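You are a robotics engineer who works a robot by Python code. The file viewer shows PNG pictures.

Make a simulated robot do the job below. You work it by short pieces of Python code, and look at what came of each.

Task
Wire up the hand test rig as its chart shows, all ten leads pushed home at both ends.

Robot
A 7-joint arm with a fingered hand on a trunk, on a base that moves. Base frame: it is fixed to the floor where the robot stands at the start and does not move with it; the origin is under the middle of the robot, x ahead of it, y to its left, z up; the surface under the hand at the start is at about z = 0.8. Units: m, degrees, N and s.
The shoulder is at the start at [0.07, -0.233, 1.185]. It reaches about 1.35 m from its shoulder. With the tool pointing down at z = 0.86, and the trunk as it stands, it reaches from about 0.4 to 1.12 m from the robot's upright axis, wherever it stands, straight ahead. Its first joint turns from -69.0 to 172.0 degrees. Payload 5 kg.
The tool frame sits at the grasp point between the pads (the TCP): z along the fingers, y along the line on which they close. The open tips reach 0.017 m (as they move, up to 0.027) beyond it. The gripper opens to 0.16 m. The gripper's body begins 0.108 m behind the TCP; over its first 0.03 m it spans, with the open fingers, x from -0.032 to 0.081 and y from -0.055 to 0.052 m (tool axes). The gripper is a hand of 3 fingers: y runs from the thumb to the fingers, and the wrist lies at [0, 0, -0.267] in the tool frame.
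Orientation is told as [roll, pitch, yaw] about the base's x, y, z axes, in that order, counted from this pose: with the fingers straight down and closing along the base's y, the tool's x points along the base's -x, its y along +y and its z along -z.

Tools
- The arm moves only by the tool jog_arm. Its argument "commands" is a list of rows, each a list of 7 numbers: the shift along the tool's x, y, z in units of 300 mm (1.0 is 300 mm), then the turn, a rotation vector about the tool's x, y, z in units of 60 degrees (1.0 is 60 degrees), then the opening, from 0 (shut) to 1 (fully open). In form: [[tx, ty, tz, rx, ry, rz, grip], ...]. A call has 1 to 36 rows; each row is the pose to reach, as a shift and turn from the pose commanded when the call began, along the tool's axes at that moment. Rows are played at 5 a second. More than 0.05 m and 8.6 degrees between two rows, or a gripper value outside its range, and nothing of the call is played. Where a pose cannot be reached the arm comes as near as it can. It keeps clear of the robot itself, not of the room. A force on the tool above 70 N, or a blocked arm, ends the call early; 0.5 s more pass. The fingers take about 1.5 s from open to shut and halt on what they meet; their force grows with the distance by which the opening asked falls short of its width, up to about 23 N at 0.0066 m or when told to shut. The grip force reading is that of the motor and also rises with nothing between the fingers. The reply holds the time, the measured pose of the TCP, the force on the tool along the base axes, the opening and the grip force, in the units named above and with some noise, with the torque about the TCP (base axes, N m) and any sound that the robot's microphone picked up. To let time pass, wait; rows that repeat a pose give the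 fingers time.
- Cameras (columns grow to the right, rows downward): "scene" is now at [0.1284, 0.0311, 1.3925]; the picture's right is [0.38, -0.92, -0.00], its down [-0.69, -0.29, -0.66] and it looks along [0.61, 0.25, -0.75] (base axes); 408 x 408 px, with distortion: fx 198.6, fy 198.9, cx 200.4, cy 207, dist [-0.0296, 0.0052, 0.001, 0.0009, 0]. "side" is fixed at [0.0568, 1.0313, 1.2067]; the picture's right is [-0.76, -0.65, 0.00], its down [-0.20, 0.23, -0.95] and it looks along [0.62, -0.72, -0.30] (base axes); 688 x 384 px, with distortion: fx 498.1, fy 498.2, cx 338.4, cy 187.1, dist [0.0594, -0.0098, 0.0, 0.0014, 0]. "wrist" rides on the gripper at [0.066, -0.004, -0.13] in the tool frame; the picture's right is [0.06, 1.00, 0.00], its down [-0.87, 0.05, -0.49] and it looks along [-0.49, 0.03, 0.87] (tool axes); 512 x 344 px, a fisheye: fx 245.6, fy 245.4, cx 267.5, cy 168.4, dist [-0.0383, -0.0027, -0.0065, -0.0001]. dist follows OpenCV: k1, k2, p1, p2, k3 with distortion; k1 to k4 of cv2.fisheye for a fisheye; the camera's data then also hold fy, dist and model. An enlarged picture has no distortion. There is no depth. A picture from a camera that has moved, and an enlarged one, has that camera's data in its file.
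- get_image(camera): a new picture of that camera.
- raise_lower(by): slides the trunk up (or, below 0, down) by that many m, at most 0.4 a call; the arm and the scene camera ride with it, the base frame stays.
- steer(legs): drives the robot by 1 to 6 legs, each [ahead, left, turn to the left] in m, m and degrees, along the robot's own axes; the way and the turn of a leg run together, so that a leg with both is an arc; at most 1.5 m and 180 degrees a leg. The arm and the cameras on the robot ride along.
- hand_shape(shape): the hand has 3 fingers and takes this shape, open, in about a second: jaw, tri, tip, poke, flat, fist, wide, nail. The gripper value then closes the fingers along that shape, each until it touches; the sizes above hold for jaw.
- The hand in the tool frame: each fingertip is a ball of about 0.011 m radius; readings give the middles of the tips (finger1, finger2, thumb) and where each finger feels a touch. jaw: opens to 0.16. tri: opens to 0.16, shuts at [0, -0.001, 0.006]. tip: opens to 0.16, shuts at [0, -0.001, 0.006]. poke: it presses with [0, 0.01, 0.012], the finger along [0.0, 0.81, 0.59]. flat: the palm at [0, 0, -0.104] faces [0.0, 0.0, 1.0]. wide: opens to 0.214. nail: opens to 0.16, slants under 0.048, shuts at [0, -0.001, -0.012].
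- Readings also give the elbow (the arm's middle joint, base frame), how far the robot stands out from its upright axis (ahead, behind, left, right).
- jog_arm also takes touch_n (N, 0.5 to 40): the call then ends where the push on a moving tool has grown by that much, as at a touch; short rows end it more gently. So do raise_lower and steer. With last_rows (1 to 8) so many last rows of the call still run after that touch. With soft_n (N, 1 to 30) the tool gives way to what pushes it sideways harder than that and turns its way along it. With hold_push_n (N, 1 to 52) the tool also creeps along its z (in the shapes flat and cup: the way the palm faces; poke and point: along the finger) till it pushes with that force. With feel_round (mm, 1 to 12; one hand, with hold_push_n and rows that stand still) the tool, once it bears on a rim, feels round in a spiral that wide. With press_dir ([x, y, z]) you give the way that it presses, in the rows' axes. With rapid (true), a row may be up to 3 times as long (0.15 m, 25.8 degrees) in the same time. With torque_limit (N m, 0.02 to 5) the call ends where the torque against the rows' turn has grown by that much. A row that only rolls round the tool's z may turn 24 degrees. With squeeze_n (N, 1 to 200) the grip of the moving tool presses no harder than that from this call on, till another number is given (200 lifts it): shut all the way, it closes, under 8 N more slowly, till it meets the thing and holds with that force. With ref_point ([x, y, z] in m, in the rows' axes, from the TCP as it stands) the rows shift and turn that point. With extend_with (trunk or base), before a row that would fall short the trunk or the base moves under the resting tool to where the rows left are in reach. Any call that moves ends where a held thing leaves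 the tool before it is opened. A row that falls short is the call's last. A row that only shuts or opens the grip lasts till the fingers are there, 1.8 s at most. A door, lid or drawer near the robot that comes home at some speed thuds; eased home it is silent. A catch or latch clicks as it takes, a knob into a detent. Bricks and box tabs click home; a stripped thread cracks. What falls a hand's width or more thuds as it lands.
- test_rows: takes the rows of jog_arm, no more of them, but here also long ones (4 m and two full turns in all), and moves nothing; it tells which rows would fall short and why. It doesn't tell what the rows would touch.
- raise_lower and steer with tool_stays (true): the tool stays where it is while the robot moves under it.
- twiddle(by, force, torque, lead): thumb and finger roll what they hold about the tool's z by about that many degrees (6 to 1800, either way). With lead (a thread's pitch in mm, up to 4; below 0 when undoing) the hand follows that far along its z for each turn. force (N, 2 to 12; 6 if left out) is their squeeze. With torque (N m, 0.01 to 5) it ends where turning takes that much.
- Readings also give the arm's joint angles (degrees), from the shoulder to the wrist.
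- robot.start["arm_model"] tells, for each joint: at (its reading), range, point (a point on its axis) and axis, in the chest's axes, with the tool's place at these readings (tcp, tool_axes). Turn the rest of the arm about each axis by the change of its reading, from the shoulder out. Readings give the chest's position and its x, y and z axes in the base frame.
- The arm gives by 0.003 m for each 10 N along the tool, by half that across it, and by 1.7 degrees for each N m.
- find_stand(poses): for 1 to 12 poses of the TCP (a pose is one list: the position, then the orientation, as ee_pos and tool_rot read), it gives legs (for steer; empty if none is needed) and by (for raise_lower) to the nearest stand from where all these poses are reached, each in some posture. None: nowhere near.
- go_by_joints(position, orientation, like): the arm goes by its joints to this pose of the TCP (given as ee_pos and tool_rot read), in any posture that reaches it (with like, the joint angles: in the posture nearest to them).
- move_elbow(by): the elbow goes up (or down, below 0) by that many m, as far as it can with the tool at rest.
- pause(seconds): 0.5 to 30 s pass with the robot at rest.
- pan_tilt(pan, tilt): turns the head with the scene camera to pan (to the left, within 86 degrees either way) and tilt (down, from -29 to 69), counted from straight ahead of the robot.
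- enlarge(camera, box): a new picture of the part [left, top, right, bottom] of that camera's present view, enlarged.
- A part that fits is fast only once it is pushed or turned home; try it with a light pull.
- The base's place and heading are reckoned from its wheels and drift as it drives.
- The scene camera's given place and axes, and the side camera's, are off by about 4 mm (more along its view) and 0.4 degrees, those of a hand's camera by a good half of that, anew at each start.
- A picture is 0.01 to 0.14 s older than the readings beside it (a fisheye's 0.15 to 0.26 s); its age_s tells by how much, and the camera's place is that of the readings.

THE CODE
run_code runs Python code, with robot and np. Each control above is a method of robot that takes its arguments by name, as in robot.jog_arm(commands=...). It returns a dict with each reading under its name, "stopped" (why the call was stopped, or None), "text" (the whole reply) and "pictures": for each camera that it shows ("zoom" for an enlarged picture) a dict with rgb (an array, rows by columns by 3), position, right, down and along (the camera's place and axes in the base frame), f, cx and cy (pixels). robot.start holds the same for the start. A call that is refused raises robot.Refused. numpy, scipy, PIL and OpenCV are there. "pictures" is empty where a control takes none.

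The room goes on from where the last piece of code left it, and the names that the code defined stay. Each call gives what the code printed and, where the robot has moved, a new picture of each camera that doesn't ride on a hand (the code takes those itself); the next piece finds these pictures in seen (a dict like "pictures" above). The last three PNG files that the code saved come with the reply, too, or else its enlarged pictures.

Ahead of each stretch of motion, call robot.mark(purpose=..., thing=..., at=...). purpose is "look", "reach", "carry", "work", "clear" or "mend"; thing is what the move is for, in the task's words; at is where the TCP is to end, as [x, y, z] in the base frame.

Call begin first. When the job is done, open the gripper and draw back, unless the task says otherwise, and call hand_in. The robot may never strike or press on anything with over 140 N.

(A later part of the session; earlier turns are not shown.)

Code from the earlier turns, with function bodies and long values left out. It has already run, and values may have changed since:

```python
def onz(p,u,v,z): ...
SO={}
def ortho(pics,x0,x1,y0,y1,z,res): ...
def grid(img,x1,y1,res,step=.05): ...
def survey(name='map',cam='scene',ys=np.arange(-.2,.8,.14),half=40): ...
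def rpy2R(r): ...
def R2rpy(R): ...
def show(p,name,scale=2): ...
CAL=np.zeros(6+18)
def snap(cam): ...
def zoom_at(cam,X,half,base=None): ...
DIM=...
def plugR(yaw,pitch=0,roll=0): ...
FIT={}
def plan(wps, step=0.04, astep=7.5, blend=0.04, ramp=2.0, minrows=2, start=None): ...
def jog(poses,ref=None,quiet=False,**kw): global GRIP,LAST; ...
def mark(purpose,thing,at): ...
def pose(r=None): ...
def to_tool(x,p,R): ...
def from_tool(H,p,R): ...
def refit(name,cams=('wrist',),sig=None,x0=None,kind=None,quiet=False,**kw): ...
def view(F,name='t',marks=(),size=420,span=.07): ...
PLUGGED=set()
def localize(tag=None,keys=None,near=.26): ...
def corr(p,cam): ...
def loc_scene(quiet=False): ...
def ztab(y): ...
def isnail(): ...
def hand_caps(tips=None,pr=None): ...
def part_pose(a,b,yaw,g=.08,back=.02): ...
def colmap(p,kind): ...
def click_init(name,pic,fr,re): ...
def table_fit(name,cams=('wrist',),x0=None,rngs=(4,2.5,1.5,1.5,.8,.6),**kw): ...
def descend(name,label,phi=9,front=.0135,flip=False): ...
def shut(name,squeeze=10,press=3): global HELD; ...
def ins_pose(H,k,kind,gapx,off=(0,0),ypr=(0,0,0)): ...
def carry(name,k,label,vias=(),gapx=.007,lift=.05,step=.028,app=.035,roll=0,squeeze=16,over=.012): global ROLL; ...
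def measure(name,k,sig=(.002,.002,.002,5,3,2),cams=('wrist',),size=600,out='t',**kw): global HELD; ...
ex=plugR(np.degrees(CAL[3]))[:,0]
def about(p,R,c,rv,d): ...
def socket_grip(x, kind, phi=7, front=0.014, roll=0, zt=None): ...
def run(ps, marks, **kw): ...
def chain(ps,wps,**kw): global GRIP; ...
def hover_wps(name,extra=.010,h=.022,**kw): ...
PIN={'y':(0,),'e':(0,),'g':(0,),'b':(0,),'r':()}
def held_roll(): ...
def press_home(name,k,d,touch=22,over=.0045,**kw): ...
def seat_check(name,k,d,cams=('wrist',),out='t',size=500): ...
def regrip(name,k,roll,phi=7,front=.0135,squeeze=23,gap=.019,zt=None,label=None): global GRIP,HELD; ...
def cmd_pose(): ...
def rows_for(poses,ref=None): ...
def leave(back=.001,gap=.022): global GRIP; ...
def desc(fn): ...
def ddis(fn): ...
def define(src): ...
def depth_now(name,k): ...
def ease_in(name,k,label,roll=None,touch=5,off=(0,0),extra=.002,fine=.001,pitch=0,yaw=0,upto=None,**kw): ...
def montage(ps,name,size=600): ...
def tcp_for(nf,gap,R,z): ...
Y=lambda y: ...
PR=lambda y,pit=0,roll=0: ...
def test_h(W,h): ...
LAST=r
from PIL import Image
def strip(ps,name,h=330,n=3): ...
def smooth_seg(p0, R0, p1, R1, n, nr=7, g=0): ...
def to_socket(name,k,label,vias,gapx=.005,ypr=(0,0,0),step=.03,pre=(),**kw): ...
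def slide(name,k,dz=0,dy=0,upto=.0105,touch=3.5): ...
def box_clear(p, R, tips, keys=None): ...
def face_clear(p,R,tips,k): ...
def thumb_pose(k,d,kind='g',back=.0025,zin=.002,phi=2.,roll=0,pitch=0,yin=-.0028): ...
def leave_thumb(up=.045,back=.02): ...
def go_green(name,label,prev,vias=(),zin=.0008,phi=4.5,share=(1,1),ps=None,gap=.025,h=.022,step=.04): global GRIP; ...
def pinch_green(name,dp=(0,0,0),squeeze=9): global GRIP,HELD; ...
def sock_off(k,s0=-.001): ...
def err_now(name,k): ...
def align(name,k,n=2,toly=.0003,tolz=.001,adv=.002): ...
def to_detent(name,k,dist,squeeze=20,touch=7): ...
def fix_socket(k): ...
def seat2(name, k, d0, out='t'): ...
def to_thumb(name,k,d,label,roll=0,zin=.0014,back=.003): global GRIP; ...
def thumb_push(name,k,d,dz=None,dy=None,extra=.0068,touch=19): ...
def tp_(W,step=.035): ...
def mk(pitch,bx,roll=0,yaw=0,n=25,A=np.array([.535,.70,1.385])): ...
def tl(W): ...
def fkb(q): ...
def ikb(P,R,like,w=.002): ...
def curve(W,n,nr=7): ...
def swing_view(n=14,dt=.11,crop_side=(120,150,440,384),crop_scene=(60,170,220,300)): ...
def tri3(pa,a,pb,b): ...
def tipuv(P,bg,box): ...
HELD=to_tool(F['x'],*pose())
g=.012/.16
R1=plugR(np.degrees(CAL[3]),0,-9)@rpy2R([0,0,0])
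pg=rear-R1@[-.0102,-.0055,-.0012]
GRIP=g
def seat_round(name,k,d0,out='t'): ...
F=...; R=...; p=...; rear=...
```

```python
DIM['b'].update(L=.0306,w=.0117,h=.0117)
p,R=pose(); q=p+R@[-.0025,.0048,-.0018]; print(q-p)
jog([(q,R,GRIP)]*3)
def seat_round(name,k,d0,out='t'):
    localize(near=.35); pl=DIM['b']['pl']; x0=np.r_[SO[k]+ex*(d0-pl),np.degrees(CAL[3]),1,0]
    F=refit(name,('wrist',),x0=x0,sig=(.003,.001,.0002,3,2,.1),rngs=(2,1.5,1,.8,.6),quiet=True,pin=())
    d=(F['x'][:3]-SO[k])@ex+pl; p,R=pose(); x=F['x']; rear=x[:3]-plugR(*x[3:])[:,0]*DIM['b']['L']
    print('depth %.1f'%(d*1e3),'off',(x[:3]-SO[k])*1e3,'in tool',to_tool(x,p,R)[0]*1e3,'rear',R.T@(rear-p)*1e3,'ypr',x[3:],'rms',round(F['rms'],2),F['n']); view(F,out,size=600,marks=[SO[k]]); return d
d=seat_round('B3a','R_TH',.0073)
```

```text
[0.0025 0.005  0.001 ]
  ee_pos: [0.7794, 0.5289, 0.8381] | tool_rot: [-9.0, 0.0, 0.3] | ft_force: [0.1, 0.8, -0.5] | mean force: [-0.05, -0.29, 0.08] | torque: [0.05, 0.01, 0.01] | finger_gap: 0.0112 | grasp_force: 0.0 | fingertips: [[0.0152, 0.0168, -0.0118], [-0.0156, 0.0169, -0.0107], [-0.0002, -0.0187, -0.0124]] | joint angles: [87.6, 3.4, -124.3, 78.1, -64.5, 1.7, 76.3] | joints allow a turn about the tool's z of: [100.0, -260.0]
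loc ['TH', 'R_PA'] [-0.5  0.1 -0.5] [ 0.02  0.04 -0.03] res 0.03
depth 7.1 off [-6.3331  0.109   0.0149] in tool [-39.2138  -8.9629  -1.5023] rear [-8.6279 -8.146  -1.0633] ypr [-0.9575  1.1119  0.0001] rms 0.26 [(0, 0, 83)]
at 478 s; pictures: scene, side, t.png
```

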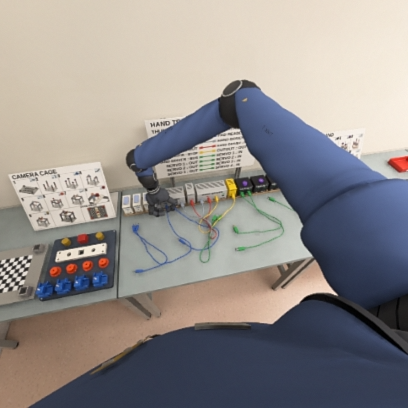

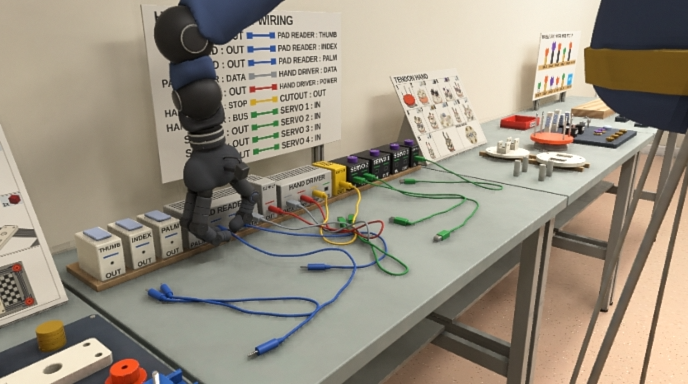

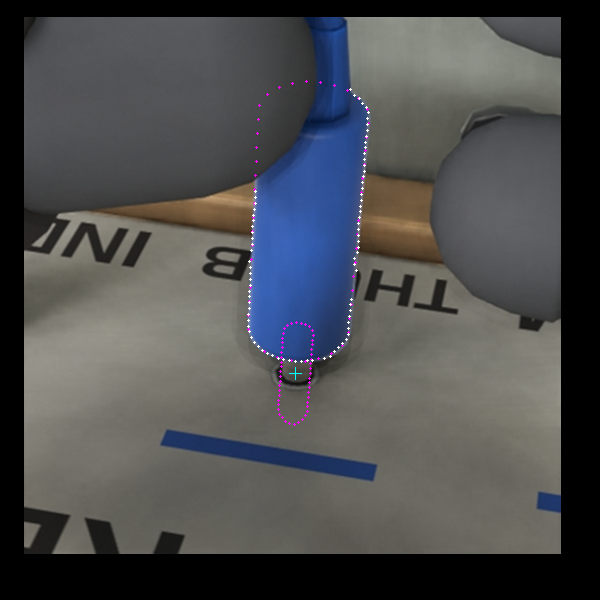

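```python
p,R=pose(); tot=.0163; n=8
ps=[(p+ex*tot*(i+1)/n,R,GRIP) for i in range(n)]; ps.append(ps[-1])
r=jog(ps,touch_n=20); ok='snap' in r['text']; print(ok)
d=seat_round('B3a','R_TH',.0134 if ok else .009)
```

```text
ee_pos: [0.7877, 0.5289, 0.838] | tool_rot: [-9.1, 0.3, 0.1] | ft_force: [-2.4, -3.3, 0.8] | torque: [0.01, -0.01, -0.06] | finger_gap: 0.0118 | grasp_force: 0.0 | fingertips: [[0.0152, 0.0168, -0.0118], [-0.0156, 0.0169, -0.0107], [-0.0002, -0.0187, -0.0124]] | touch: [-, -, [-0.0072, -0.0105, -0.0017]] | joint angles: [87.3, 3.0, -124.1, 76.1, -64.9, 2.7, 75.0] | joints allow a turn about the tool's z of: [100.0, -260.0] | heard: snap | stopped in row 9: the force on the tool changed by as much as was asked; the commanded pose now lies on the row's line, as far along as the tool got
True
loc ['TH'] [-0.2  0.7  0.9] [ 0.08 -0.02  0.04] res 0.03
depth 13.8 off [0.3548 0.0623 0.0783] in tool [-35.8317  -9.1731  -1.629 ] rear [-5.2564 -7.9689 -1.3835] ypr [-1.9337  0.5807  0.0011] rms 0.24 [(0, 0, 64)]
at 481 s; pictures: scene, side, t.png
```

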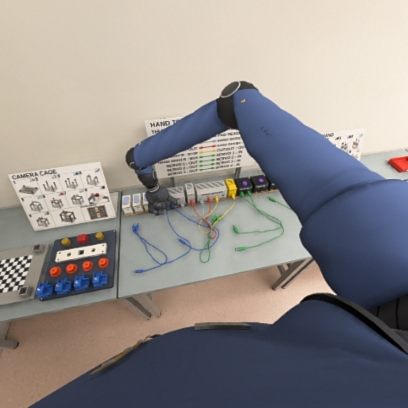

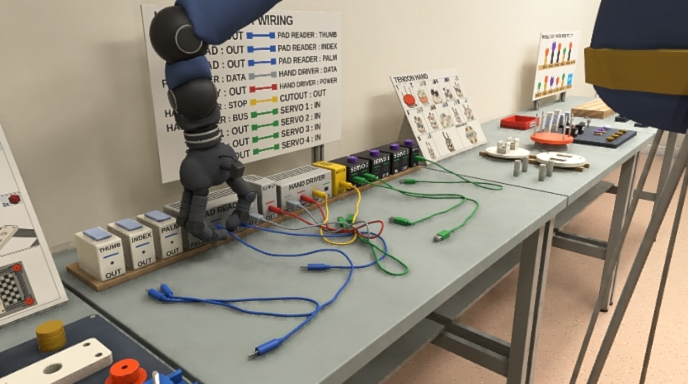

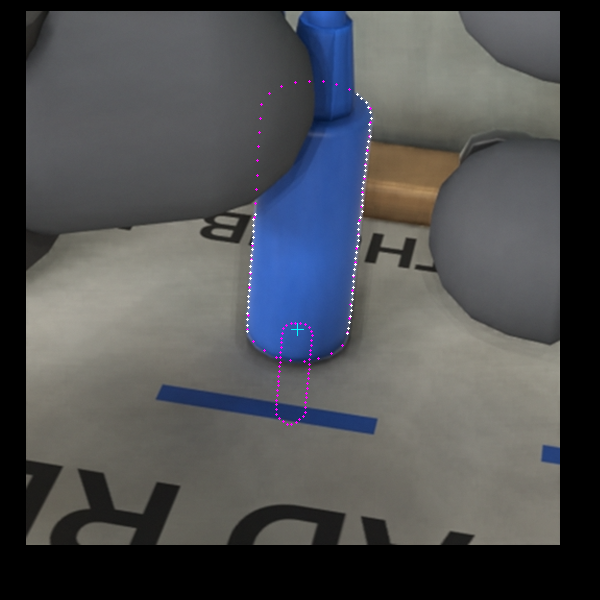

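```python
PLUGGED.add('R_TH')
loc_scene()
survey(ys=np.arange(-.15,.8,.14),half=32)
w=snap('wrist'); show(w,'w',2)
b=zoom_at('side',[.66,.66,.80],75); show(b,'s',2)
```

```text
scene loc 3 [-0.1 -0.   0.2] [-0.   -0.   -0.03] res 0.1
at 481 s; pictures: map.png, w.png, s.png
```

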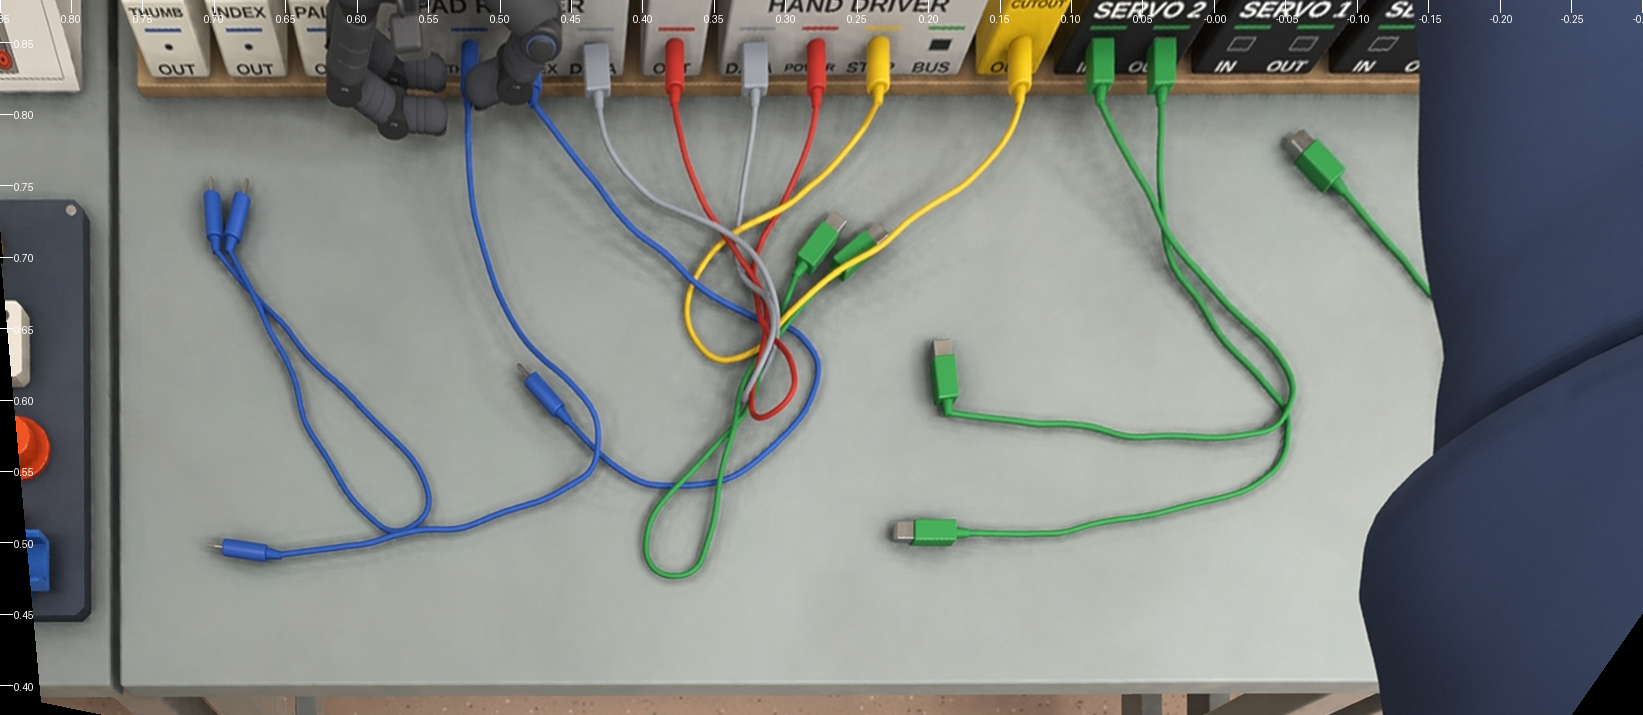

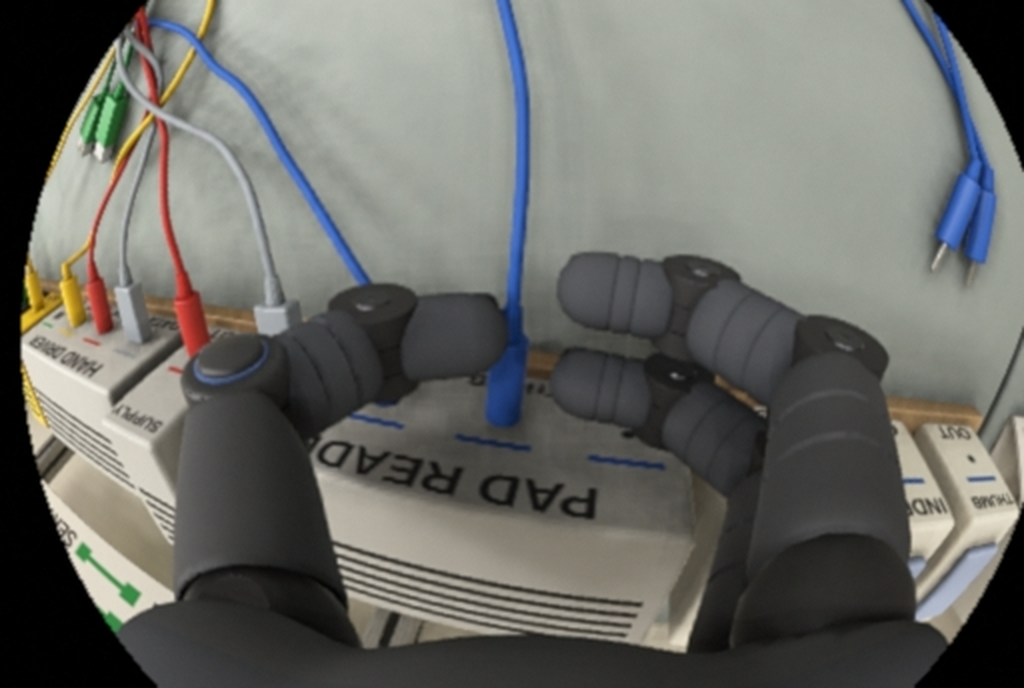

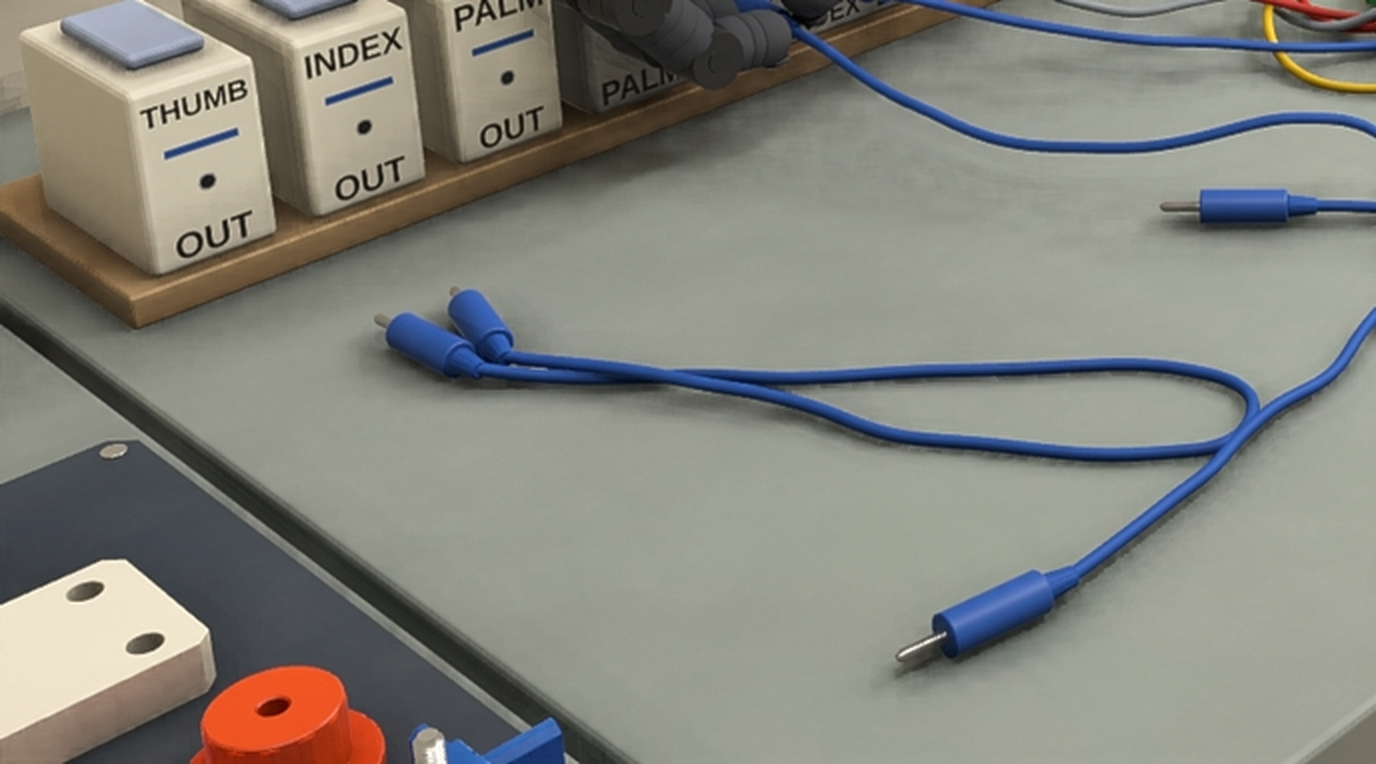

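```python
def local_map(x0,x1,y0,y1,name='map',res=.0003,z=.801,cam='scene',half=22):
    pics=[zoom_at(cam,[x,y,z],half) for x in np.arange(x0+.06,x1,.12) for y in np.arange(y0+.06,y1,.12)]
    img=ortho(pics,x0,x1,y0,y1,z,res); im=grid(img,x1,y1,res,step=.02)
    (im if hasattr(im,'save') else Image.fromarray(np.asarray(im).astype('uint8'))).save(name+'.png')
local_map(.46,.78,.50,.78)
for n,x0 in (('B1a',[.746,.70,.805,0,0,0]),('B1b',[.744,.683,.805,-18,0,0]),('B3b',[.496,.693,.805,82,0,0])):
    FIT[n]={'x':np.array(x0,float)}; F=table_fit(n,cams=('scene','side'),x0=np.array(x0,float))
view(FIT['B1a'],'t',size=450)
```

```text
B1a x [0.7469 0.7032 0.8053] ypr [4.6 0.  0. ] sd [0.14 0.1  0.09 0.39 0.1  0.2 ] n [(0, 0, 73), (1, 0, 55)] rms 0.34 dims [30.6 11.7 11.7] pl 13.4
B1b x [0.7455 0.6818 0.8053] ypr [-14.7  -0.   -0. ] sd [0.15 0.09 0.1  0.33 0.1  0.2 ] n [(0, 0, 55), (1, 0, 75)] rms 0.20 dims [30.6 11.7 11.7] pl 13.4
B3b x [0.4995 0.6945 0.805 ] ypr [81.8  0.  -0. ] sd [0.11 0.09 0.1  0.31 0.1  0.2 ] n [(0, 0, 108), (1, 0, 65)] rms 0.31 dims [30.6 11.7 11.7] pl 13.4
at 481 s; pictures: map.png, t.png
```

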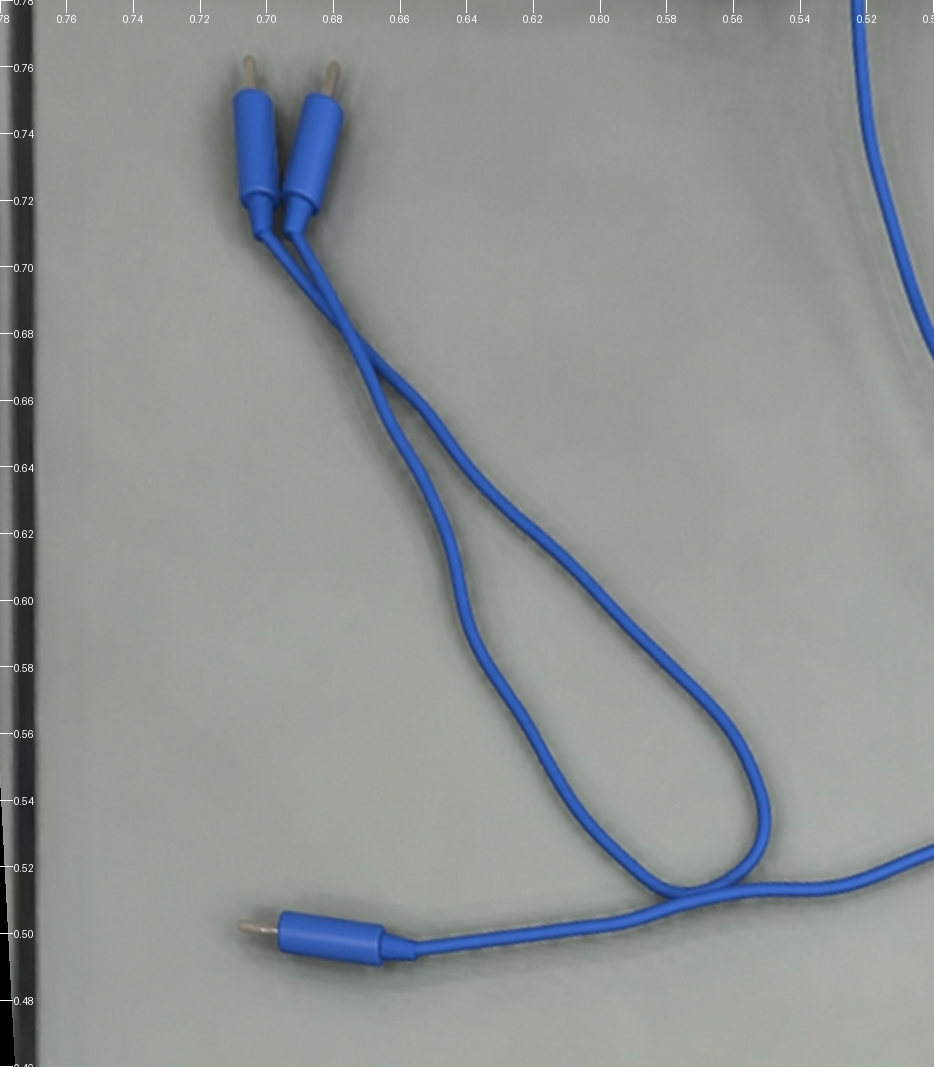

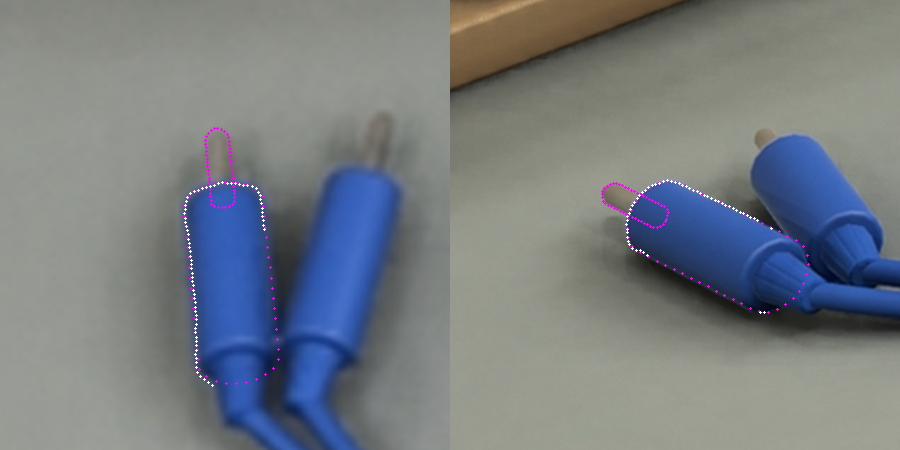

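```python
ps,p1,R1=leave_thumb(up=.035,back=.03); n0=len(ps)
g=.022/.16; pc=np.array([.597,.6405,ztab(.64)+.003]); Rc=Y(14)
ps=chain(ps,[(p1,R1,g),(pc+[.02,-.01,.055],Rc,g),(pc+[0,0,.015],Rc,g),(pc,Rc,g)],blend=.025); ps+=[ps[-1]]
r=run(ps,{0:('clear','blue lead 2, first plug',p1),n0:('reach','cord of blue lead 3',pc)}); GRIP=g
localize(near=.4)
w=snap('wrist'); show(w,'w',2)
```

```text
at [0.5974, 0.6408, 0.8025] [-0.2, -0.1, 13.9] [0.0, -0.2, -0.1] [83.3, 0.8, -122.3, 95.1, -58.4, -9.7, 79.8] [[0.0145, 0.0218, -0.0119], [-0.0153, 0.0221, -0.0109], [0.0002, -0.0226, -0.0131]]
no sockets seen
at 484 s; pictures: scene, side, w.png
```

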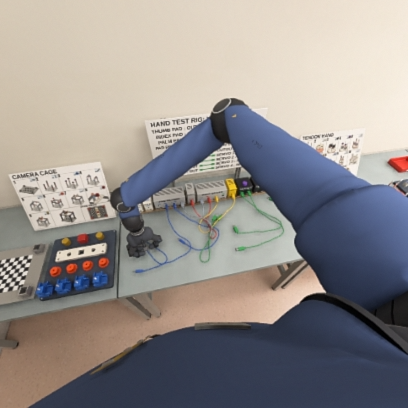

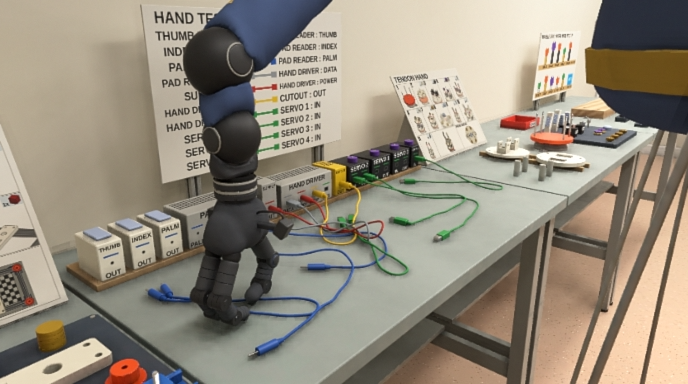

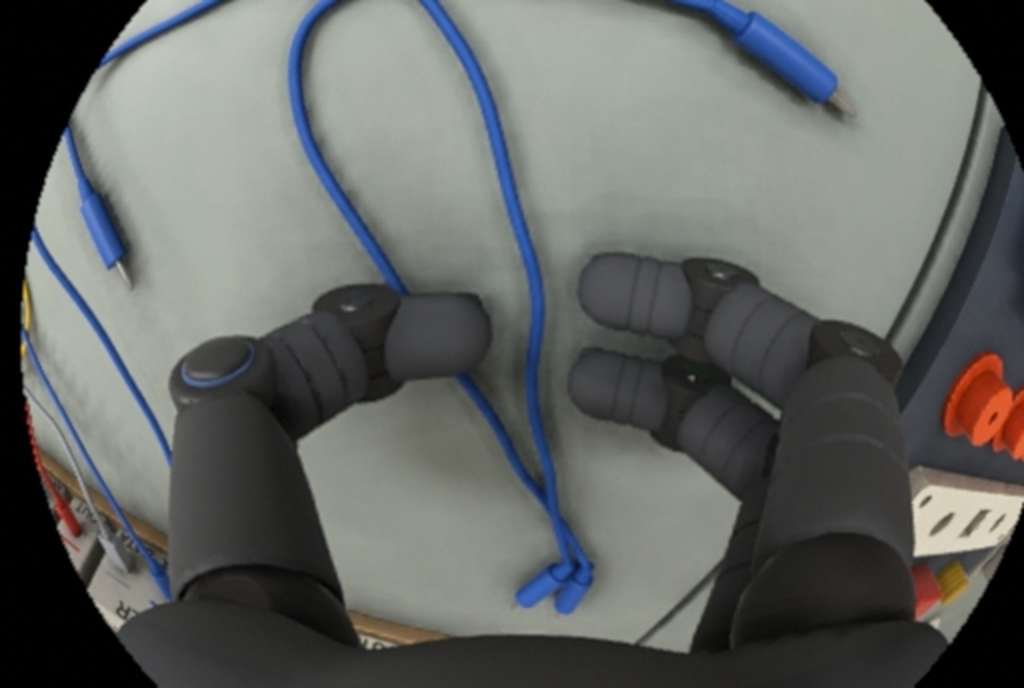

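```python
p,R=pose()
jog([(p,R,.014/.16),(p-[0,0,.0015],R,.010/.16),(p-[0,0,.0025],R,.008/.16)],quiet=True)
r=robot.jog_arm(commands=[[0,0,0,0,0,0,.008/.16],[0,0,0,0,0,0,0],[0,0,0,0,0,0,0]],squeeze_n=5,hold_push_n=2); LAST.clear(); LAST.update(r); GRIP=0
print({q:r.get(q) for q in ('ee_pos','ft_force','finger_gap','grasp_force','fingertips','touch','stopped')})
P=zoom_at('wrist',pose()[0],70); show(P,'w',1.3)
```

```text
{'ee_pos': [0.597, 0.6414, 0.7977], 'ft_force': [0.0, 0.1, 0.5], 'finger_gap': 0.0, 'grasp_force': 5.1, 'fingertips': [[0.0155, 0.0066, -0.0119], [-0.0155, 0.0092, -0.0119], [0.0001, -0.0095, -0.0133]], 'touch': None, 'stopped': None}
at 487 s; pictures: scene, side, w.png
```

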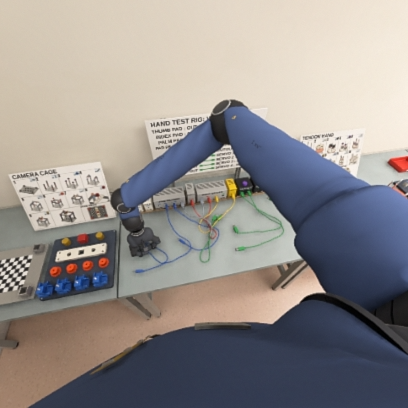

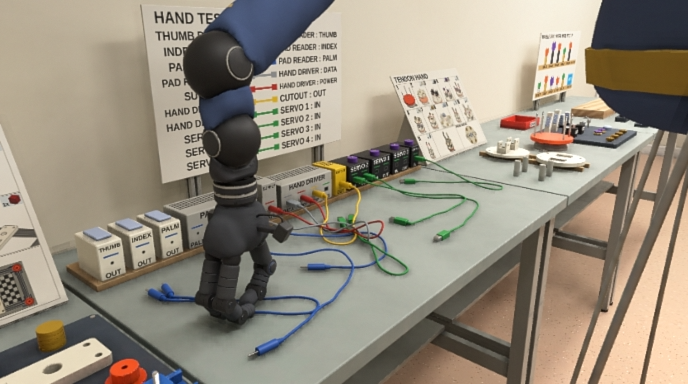

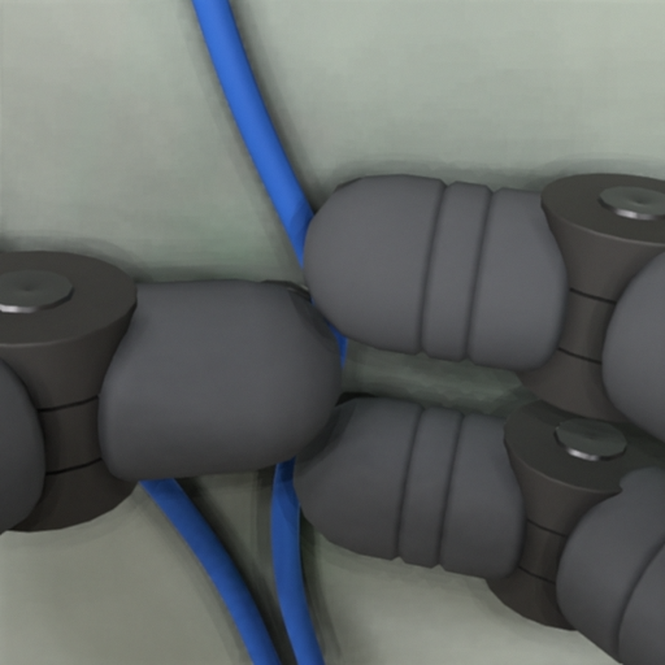

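```python
p,R=pose(); q=np.array([.537,.613,p[2]])
mark('work','cord of blue lead 3',q)
ps=plan([(q,Y(3),0)],step=.012); ps.append(ps[-1]); r=jog(ps,touch_n=6)
w=snap('wrist'); show(w,'w',2); b=zoom_at('side',[.66,.66,.80],75); show(b,'s',1.5)
```

```text
ee_pos: [0.5371, 0.6141, 0.7978] | tool_rot: [0.2, -0.2, 3.3] | ft_force: [-0.3, 0.1, 0.7] | torque: [0.01, 0.0, 0.03] | finger_gap: 0.0 | grasp_force: 5.3 | fingertips: [[0.0155, 0.0066, -0.0119], [-0.0155, 0.0092, -0.0119], [0.0001, -0.0095, -0.0133]] | joint angles: [81.4, 3.9, -121.7, 103.3, -60.1, -15.9, 94.7] | joints allow a turn about the tool's z of: [80.0, -280.0]
at 490 s; pictures: scene, side, w.png, s.png
```

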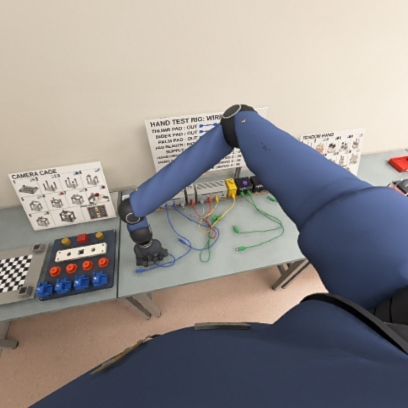

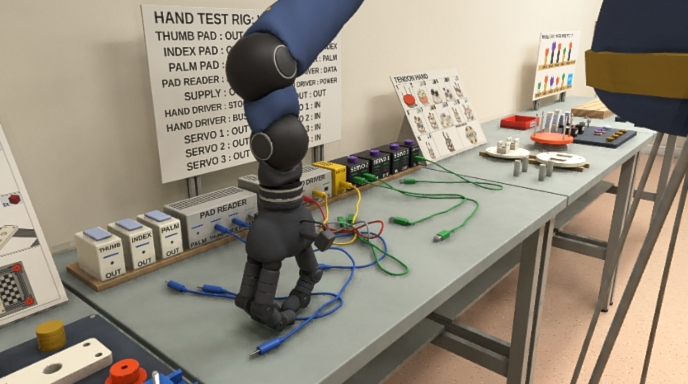

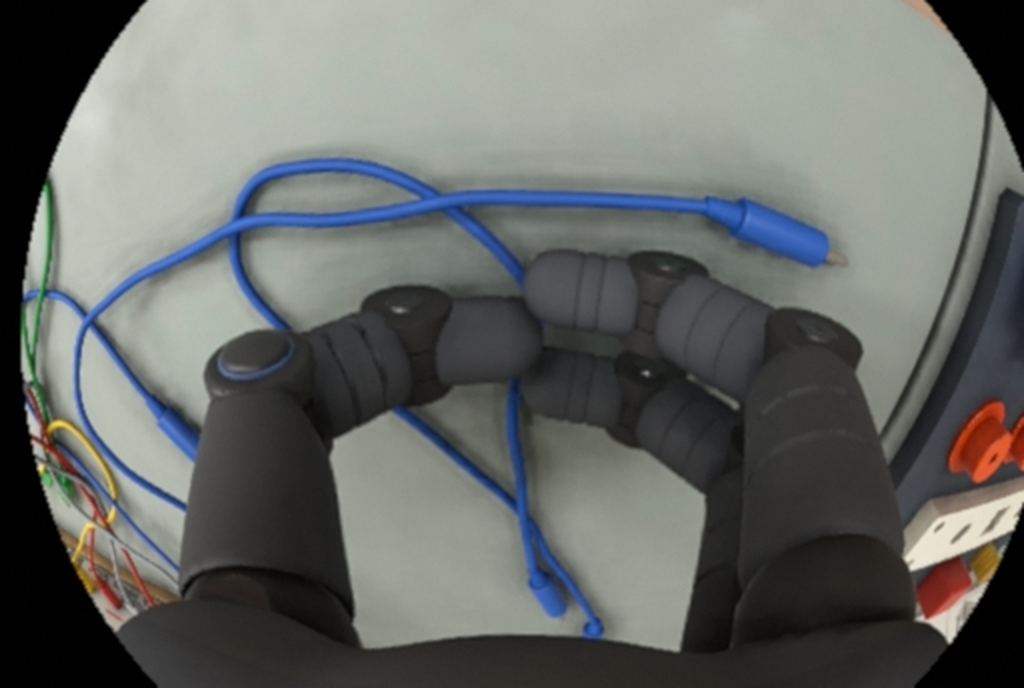

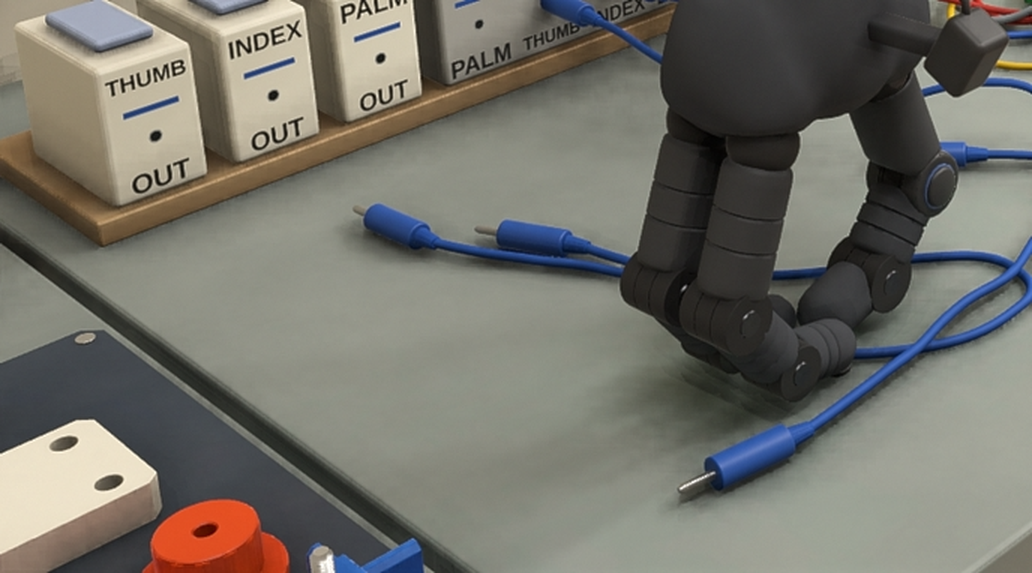

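```python
F=table_fit('B1a',cams=('side',),x0=FIT['B1a']['x'])
p,R=pose(); g=.02/.16
ps=[(p,R,g*.6),(p+[0,0,.002],R,g),(p+[.002,0,.012],R,g)]; n0=len(ps)
W,pg=hover_wps('B1a')
ps=chain(ps,[(p+[.02,.01,.045],R,W[0][2]),(W[0][0]+[-.015,-.005,.008],W[0][1],W[0][2])]+W,blend=.025); ps+=[ps[-1]]
r=run(ps,{0:('clear','cord of blue lead 3',ps[n0][0]),n0:('reach','blue lead 3, first plug',pg)}); GRIP=W[-1][2]
localize(near=.35); F=table_fit('B1a',cams=('wrist',),x0=FIT['B1a']['x']); print(to_tool(F['x'],*pose())[0]*1e3)
w=snap('wrist'); show(w,'w',2)
```

```text
B1a x [0.7469 0.7032 0.8053] ypr [4.6 0.  0. ] sd [6.  6.  0.2 8.  0.1 0.2] n [] rms 9.00 dims [30.6 11.7 11.7] pl 13.4
at [0.7211, 0.6985, 0.8216] [-0.1, 0.0, 13.3] [-0.7, -1.4, -0.5] [83.5, -5.2, -120.7, 75.0, -59.4, 0.8, 69.2] [[0.015, 0.018, -0.0118], [-0.0149, 0.0191, -0.0122], [0.0001, -0.0212, -0.0128]]
loc ['TH', 'IX'] [-0.6 -0.3 -0.4] [-0.05  0.05  0.01] res 0.06
B1a x [0.7469 0.7032 0.8053] ypr [4.6 0.  0. ] sd [6.  6.  0.2 8.  0.1 0.2] n [] rms 9.00 dims [30.6 11.7 11.7] pl 13.4
[-25.4338  -0.7932  15.572 ]
at 495 s; pictures: scene, side, w.png
```

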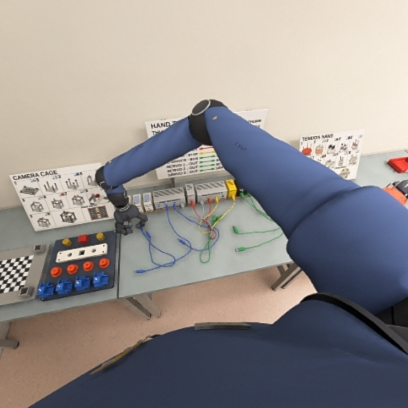

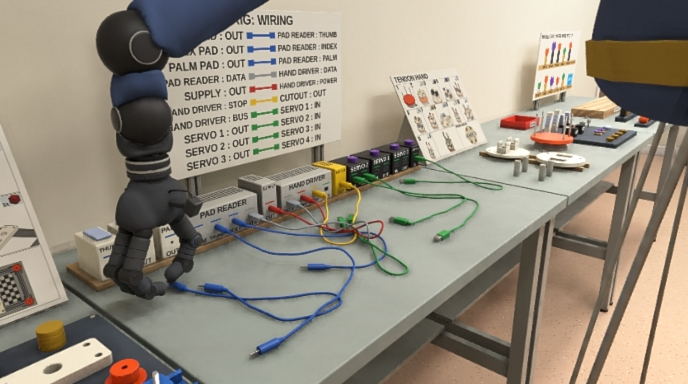

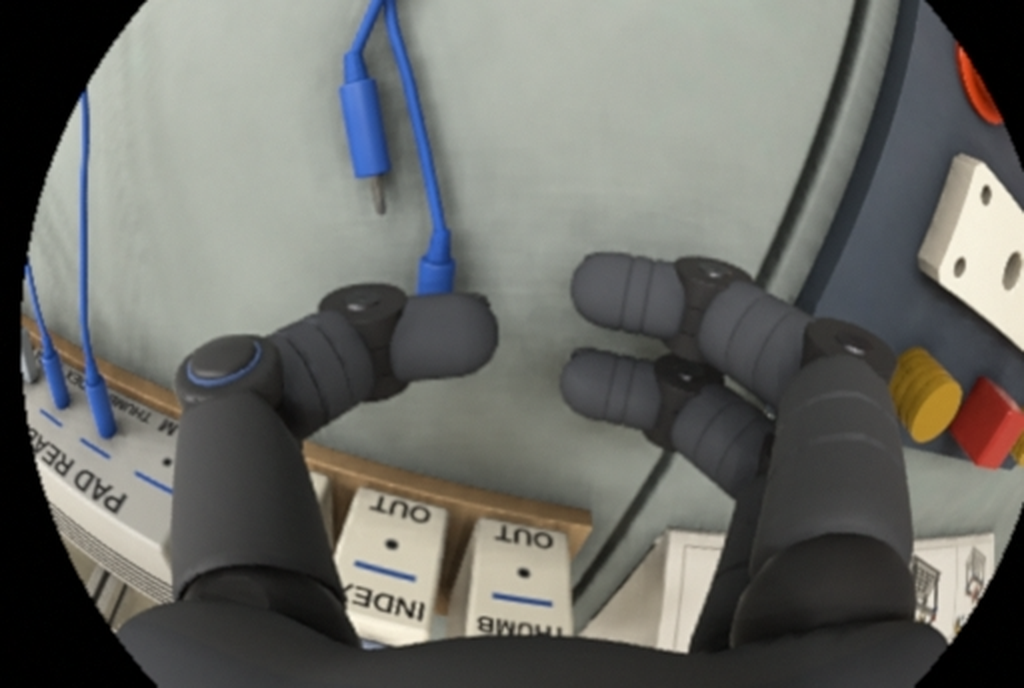

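```python
w=corr(snap('wrist'),'wrist') if False else snap('wrist')
zb=ztab(.67)+.006
ra=onz(w,218,133,zb); rb=onz(w,179,45,zb); fb=onz(w,186,87,zb); print(ra,rb,fb)
FIT['B1b']={'x':np.r_[fb[:2],zb,np.degrees(np.arctan2(fb[1]-rb[1],fb[0]-rb[0])),0,0]}
F=table_fit('B1b',cams=('wrist','side'),x0=FIT['B1b']['x']); view(F,'t2',size=450)
FIT['B1a']={'x':np.r_[ra[:2]+.0306*np.array([np.cos(.1),np.sin(.1)]),zb,6,0,0]}
F=table_fit('B1a',cams=('wrist','side'),x0=FIT['B1a']['x']); view(F,'t',size=450)
```

```text
[0.7201 0.6637 0.8054] [0.6702 0.6266 0.8054] [0.6954 0.6371 0.8054]
B1b x [0.6952 0.6376 0.8054] ypr [23.5  0.  -0. ] sd [0.06 0.05 0.09 0.14 0.1  0.2 ] n [(0, 0, 100), (1, 0, 70)] rms 0.13 dims [30.6 11.7 11.7] pl 13.4
B1a x [0.748  0.6669 0.8053] ypr [ 5.5 -0.  -0. ] sd [0.09 0.14 0.11 0.33 0.1  0.2 ] n [(0, 0, 41), (1, 0, 54)] rms 0.28 dims [30.6 11.7 11.7] pl 13.4
at 495 s; pictures: t2.png, t.png
```

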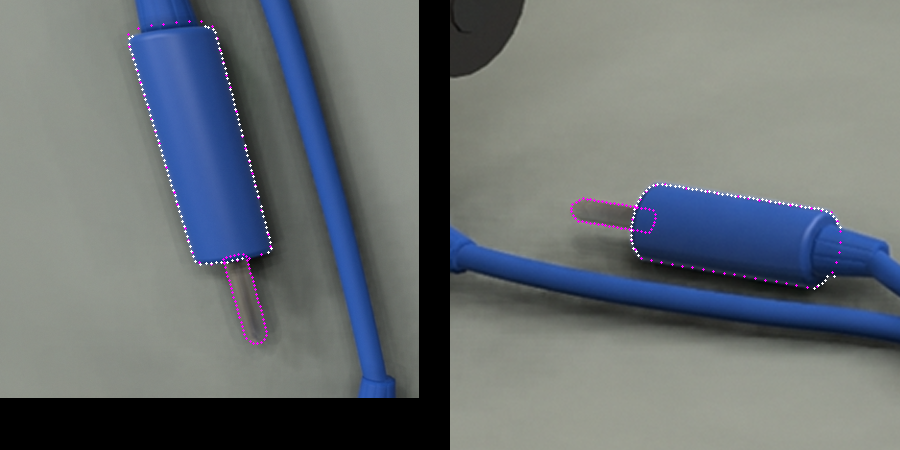

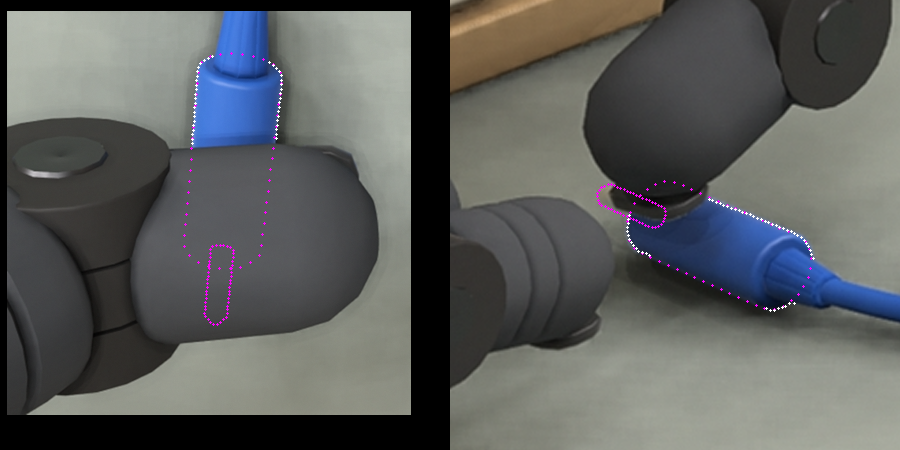

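```python
W,pg=hover_wps('B1a'); mark('reach','blue lead 3, first plug',pg)
ps=plan([W[-1]],step=.015); jog(ps,quiet=True)
x0=descend('B1a','blue lead 3, first plug')
localize(near=.35); F=table_fit('B1a',cams=('wrist',),x0=FIT['B1a']['x']); print(to_tool(F['x'],*pose())[0]*1e3)
w=snap('wrist'); show(w,'w',2)
```

```text
down [ 1.2  0.4 -1.5] [-0.4, 0.1, 1.2] [[0.0148, 0.0193, 0.0], [-0.0147, 0.0188, -0.0017], None] True
loc ['IX'] [-0.1  0.6  0. ] [0.02 0.   0.03] res 0.01
B1a x [0.7487 0.6671 0.8055] ypr [ 6.6 -0.   0. ] sd [0.13 0.06 0.17 0.15 0.1  0.2 ] n [(0, 0, 72)] rms 0.55 dims [30.6 11.7 11.7] pl 13.4
[-25.1627  -4.189   -7.5512]
at 498 s; pictures: scene, side, w.png
```

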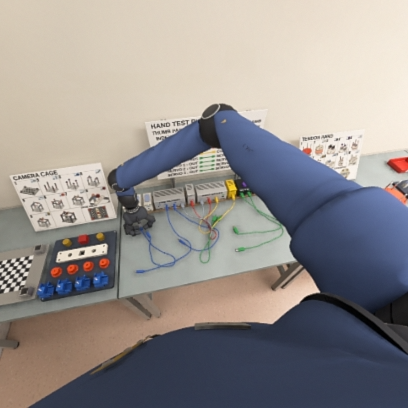

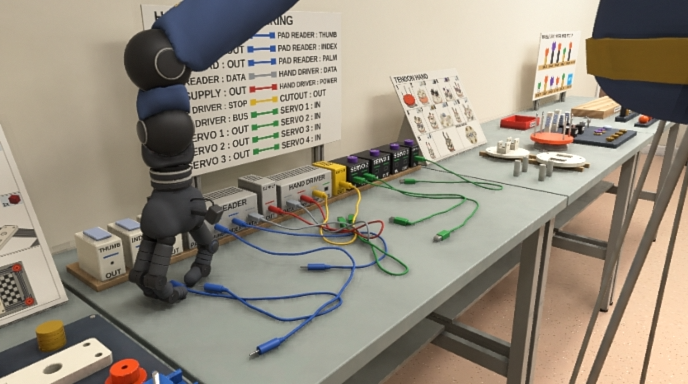

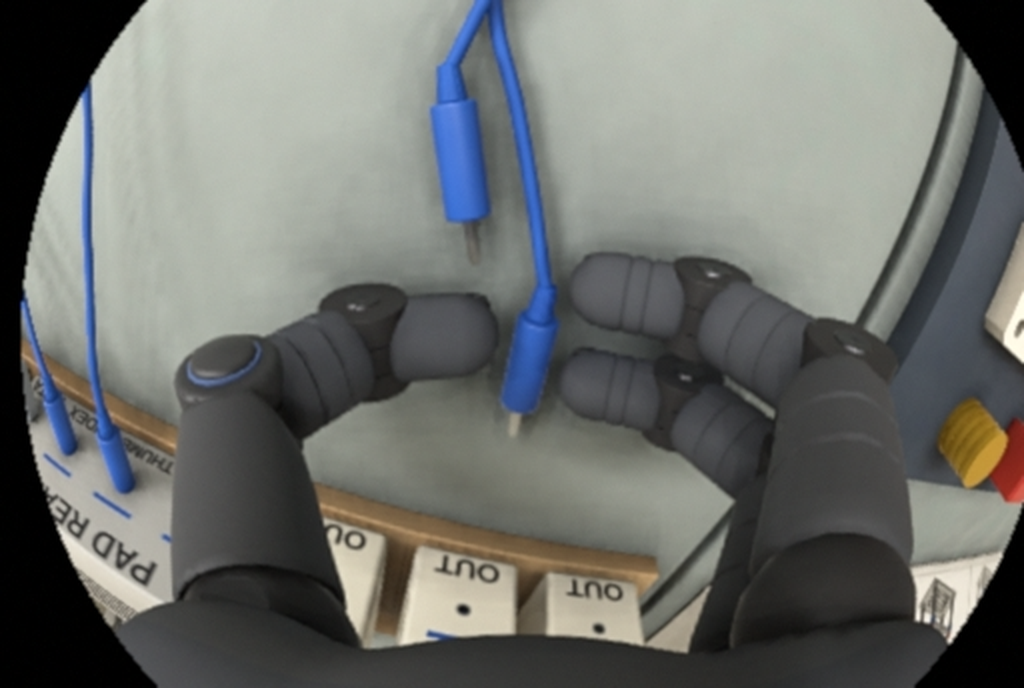

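```python
F=shut2('B1a',want=.027,squeeze=12)
p,R=pose(); mark('carry','blue lead 3, first plug',ins_pose(HELD,'R_PA','b',.006,(0,0),(0,0,-10))[0])
r=jog([(p+[0,0,z],R,0) for z in (.003,.008,.016,.03,.045)],squeeze_n=13)
F=refit('B1a',('wrist',),x0=from_tool(HELD,*pose()),sig=(.003,.002,.003,5,4,.1),rngs=(3,2,1.5,1,.8,.6),pin=PIN['b']); HELD=to_tool(F['x'],*pose()); print(HELD[0]*1e3,R2rpy(HELD[1])); view(F,'t',size=600)
```

```text
{'ee_pos': [0.7208, 0.6651, 0.7987], 'ft_force': [0.2, 0.8, 3.5], 'finger_gap': 0.0047, 'grasp_force': 5.9, 'fingertips': [[0.0152, 0.0106, -0.0114], [-0.0146, 0.0129, -0.0124], [0.0002, -0.0154, -0.0126]], 'touch': [[0.0119, 0.0044, -0.0083], [-0.0144, 0.0046, -0.0084], [-0.001, -0.0061, -0.0092]], 'stopped': None}
loc ['IX'] [-0.  -0.1 -0.1] [-0.    0.01 -0.  ] res 0.0
B1a x [0.747  0.6659 0.8069] ypr [ 7.2 -1.7  0. ] sd [0.36 0.08 0.45 0.18 0.56 0.1 ] n [(0, 0, 39), (0, 1, 32)] rms 0.35 dims [30.6 11.7 11.7] pl 13.4
in tool [-25.2471  -5.2742  -8.9985] yaw 7.3
  ee_pos: [0.7207, 0.6642, 0.8443] | tool_rot: [-0.3, 0.1, 14.6] | ft_force: [0.6, -0.4, -0.6] | torque: [0.0, 0.01, 0.03] | finger_gap: 0.003 | grasp_force: 9.4 | fingertips: [[0.0152, 0.0106, -0.0114], [-0.0146, 0.0129, -0.0124], [-0.0001, -0.0146, -0.0135]] | touch: [[0.0098, 0.0027, -0.0038], [-0.0129, 0.0036, -0.0067], [-0.0044, -0.0049, -0.0055]] | joint angles: [85.0, -1.1, -119.2, 80.0, -60.9, -0.4, 68.2] | joints allow a turn about the tool's z of: [110.0, -250.0]
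B1a x [0.7487 0.6651 0.8492] ypr [ 6.8  2.2 -0. ] sd [0.33 0.08 0.41 0.14 0.6  0.1 ] n [(0, 0, 49), (0, 1, 36)] rms 0.14 dims [30.6 11.7 11.7] pl 13.4
[-27.5009  -5.4205  -5.1822] [-0.2881 -2.377   7.8044]
at 502 s; pictures: scene, side, t.png
```

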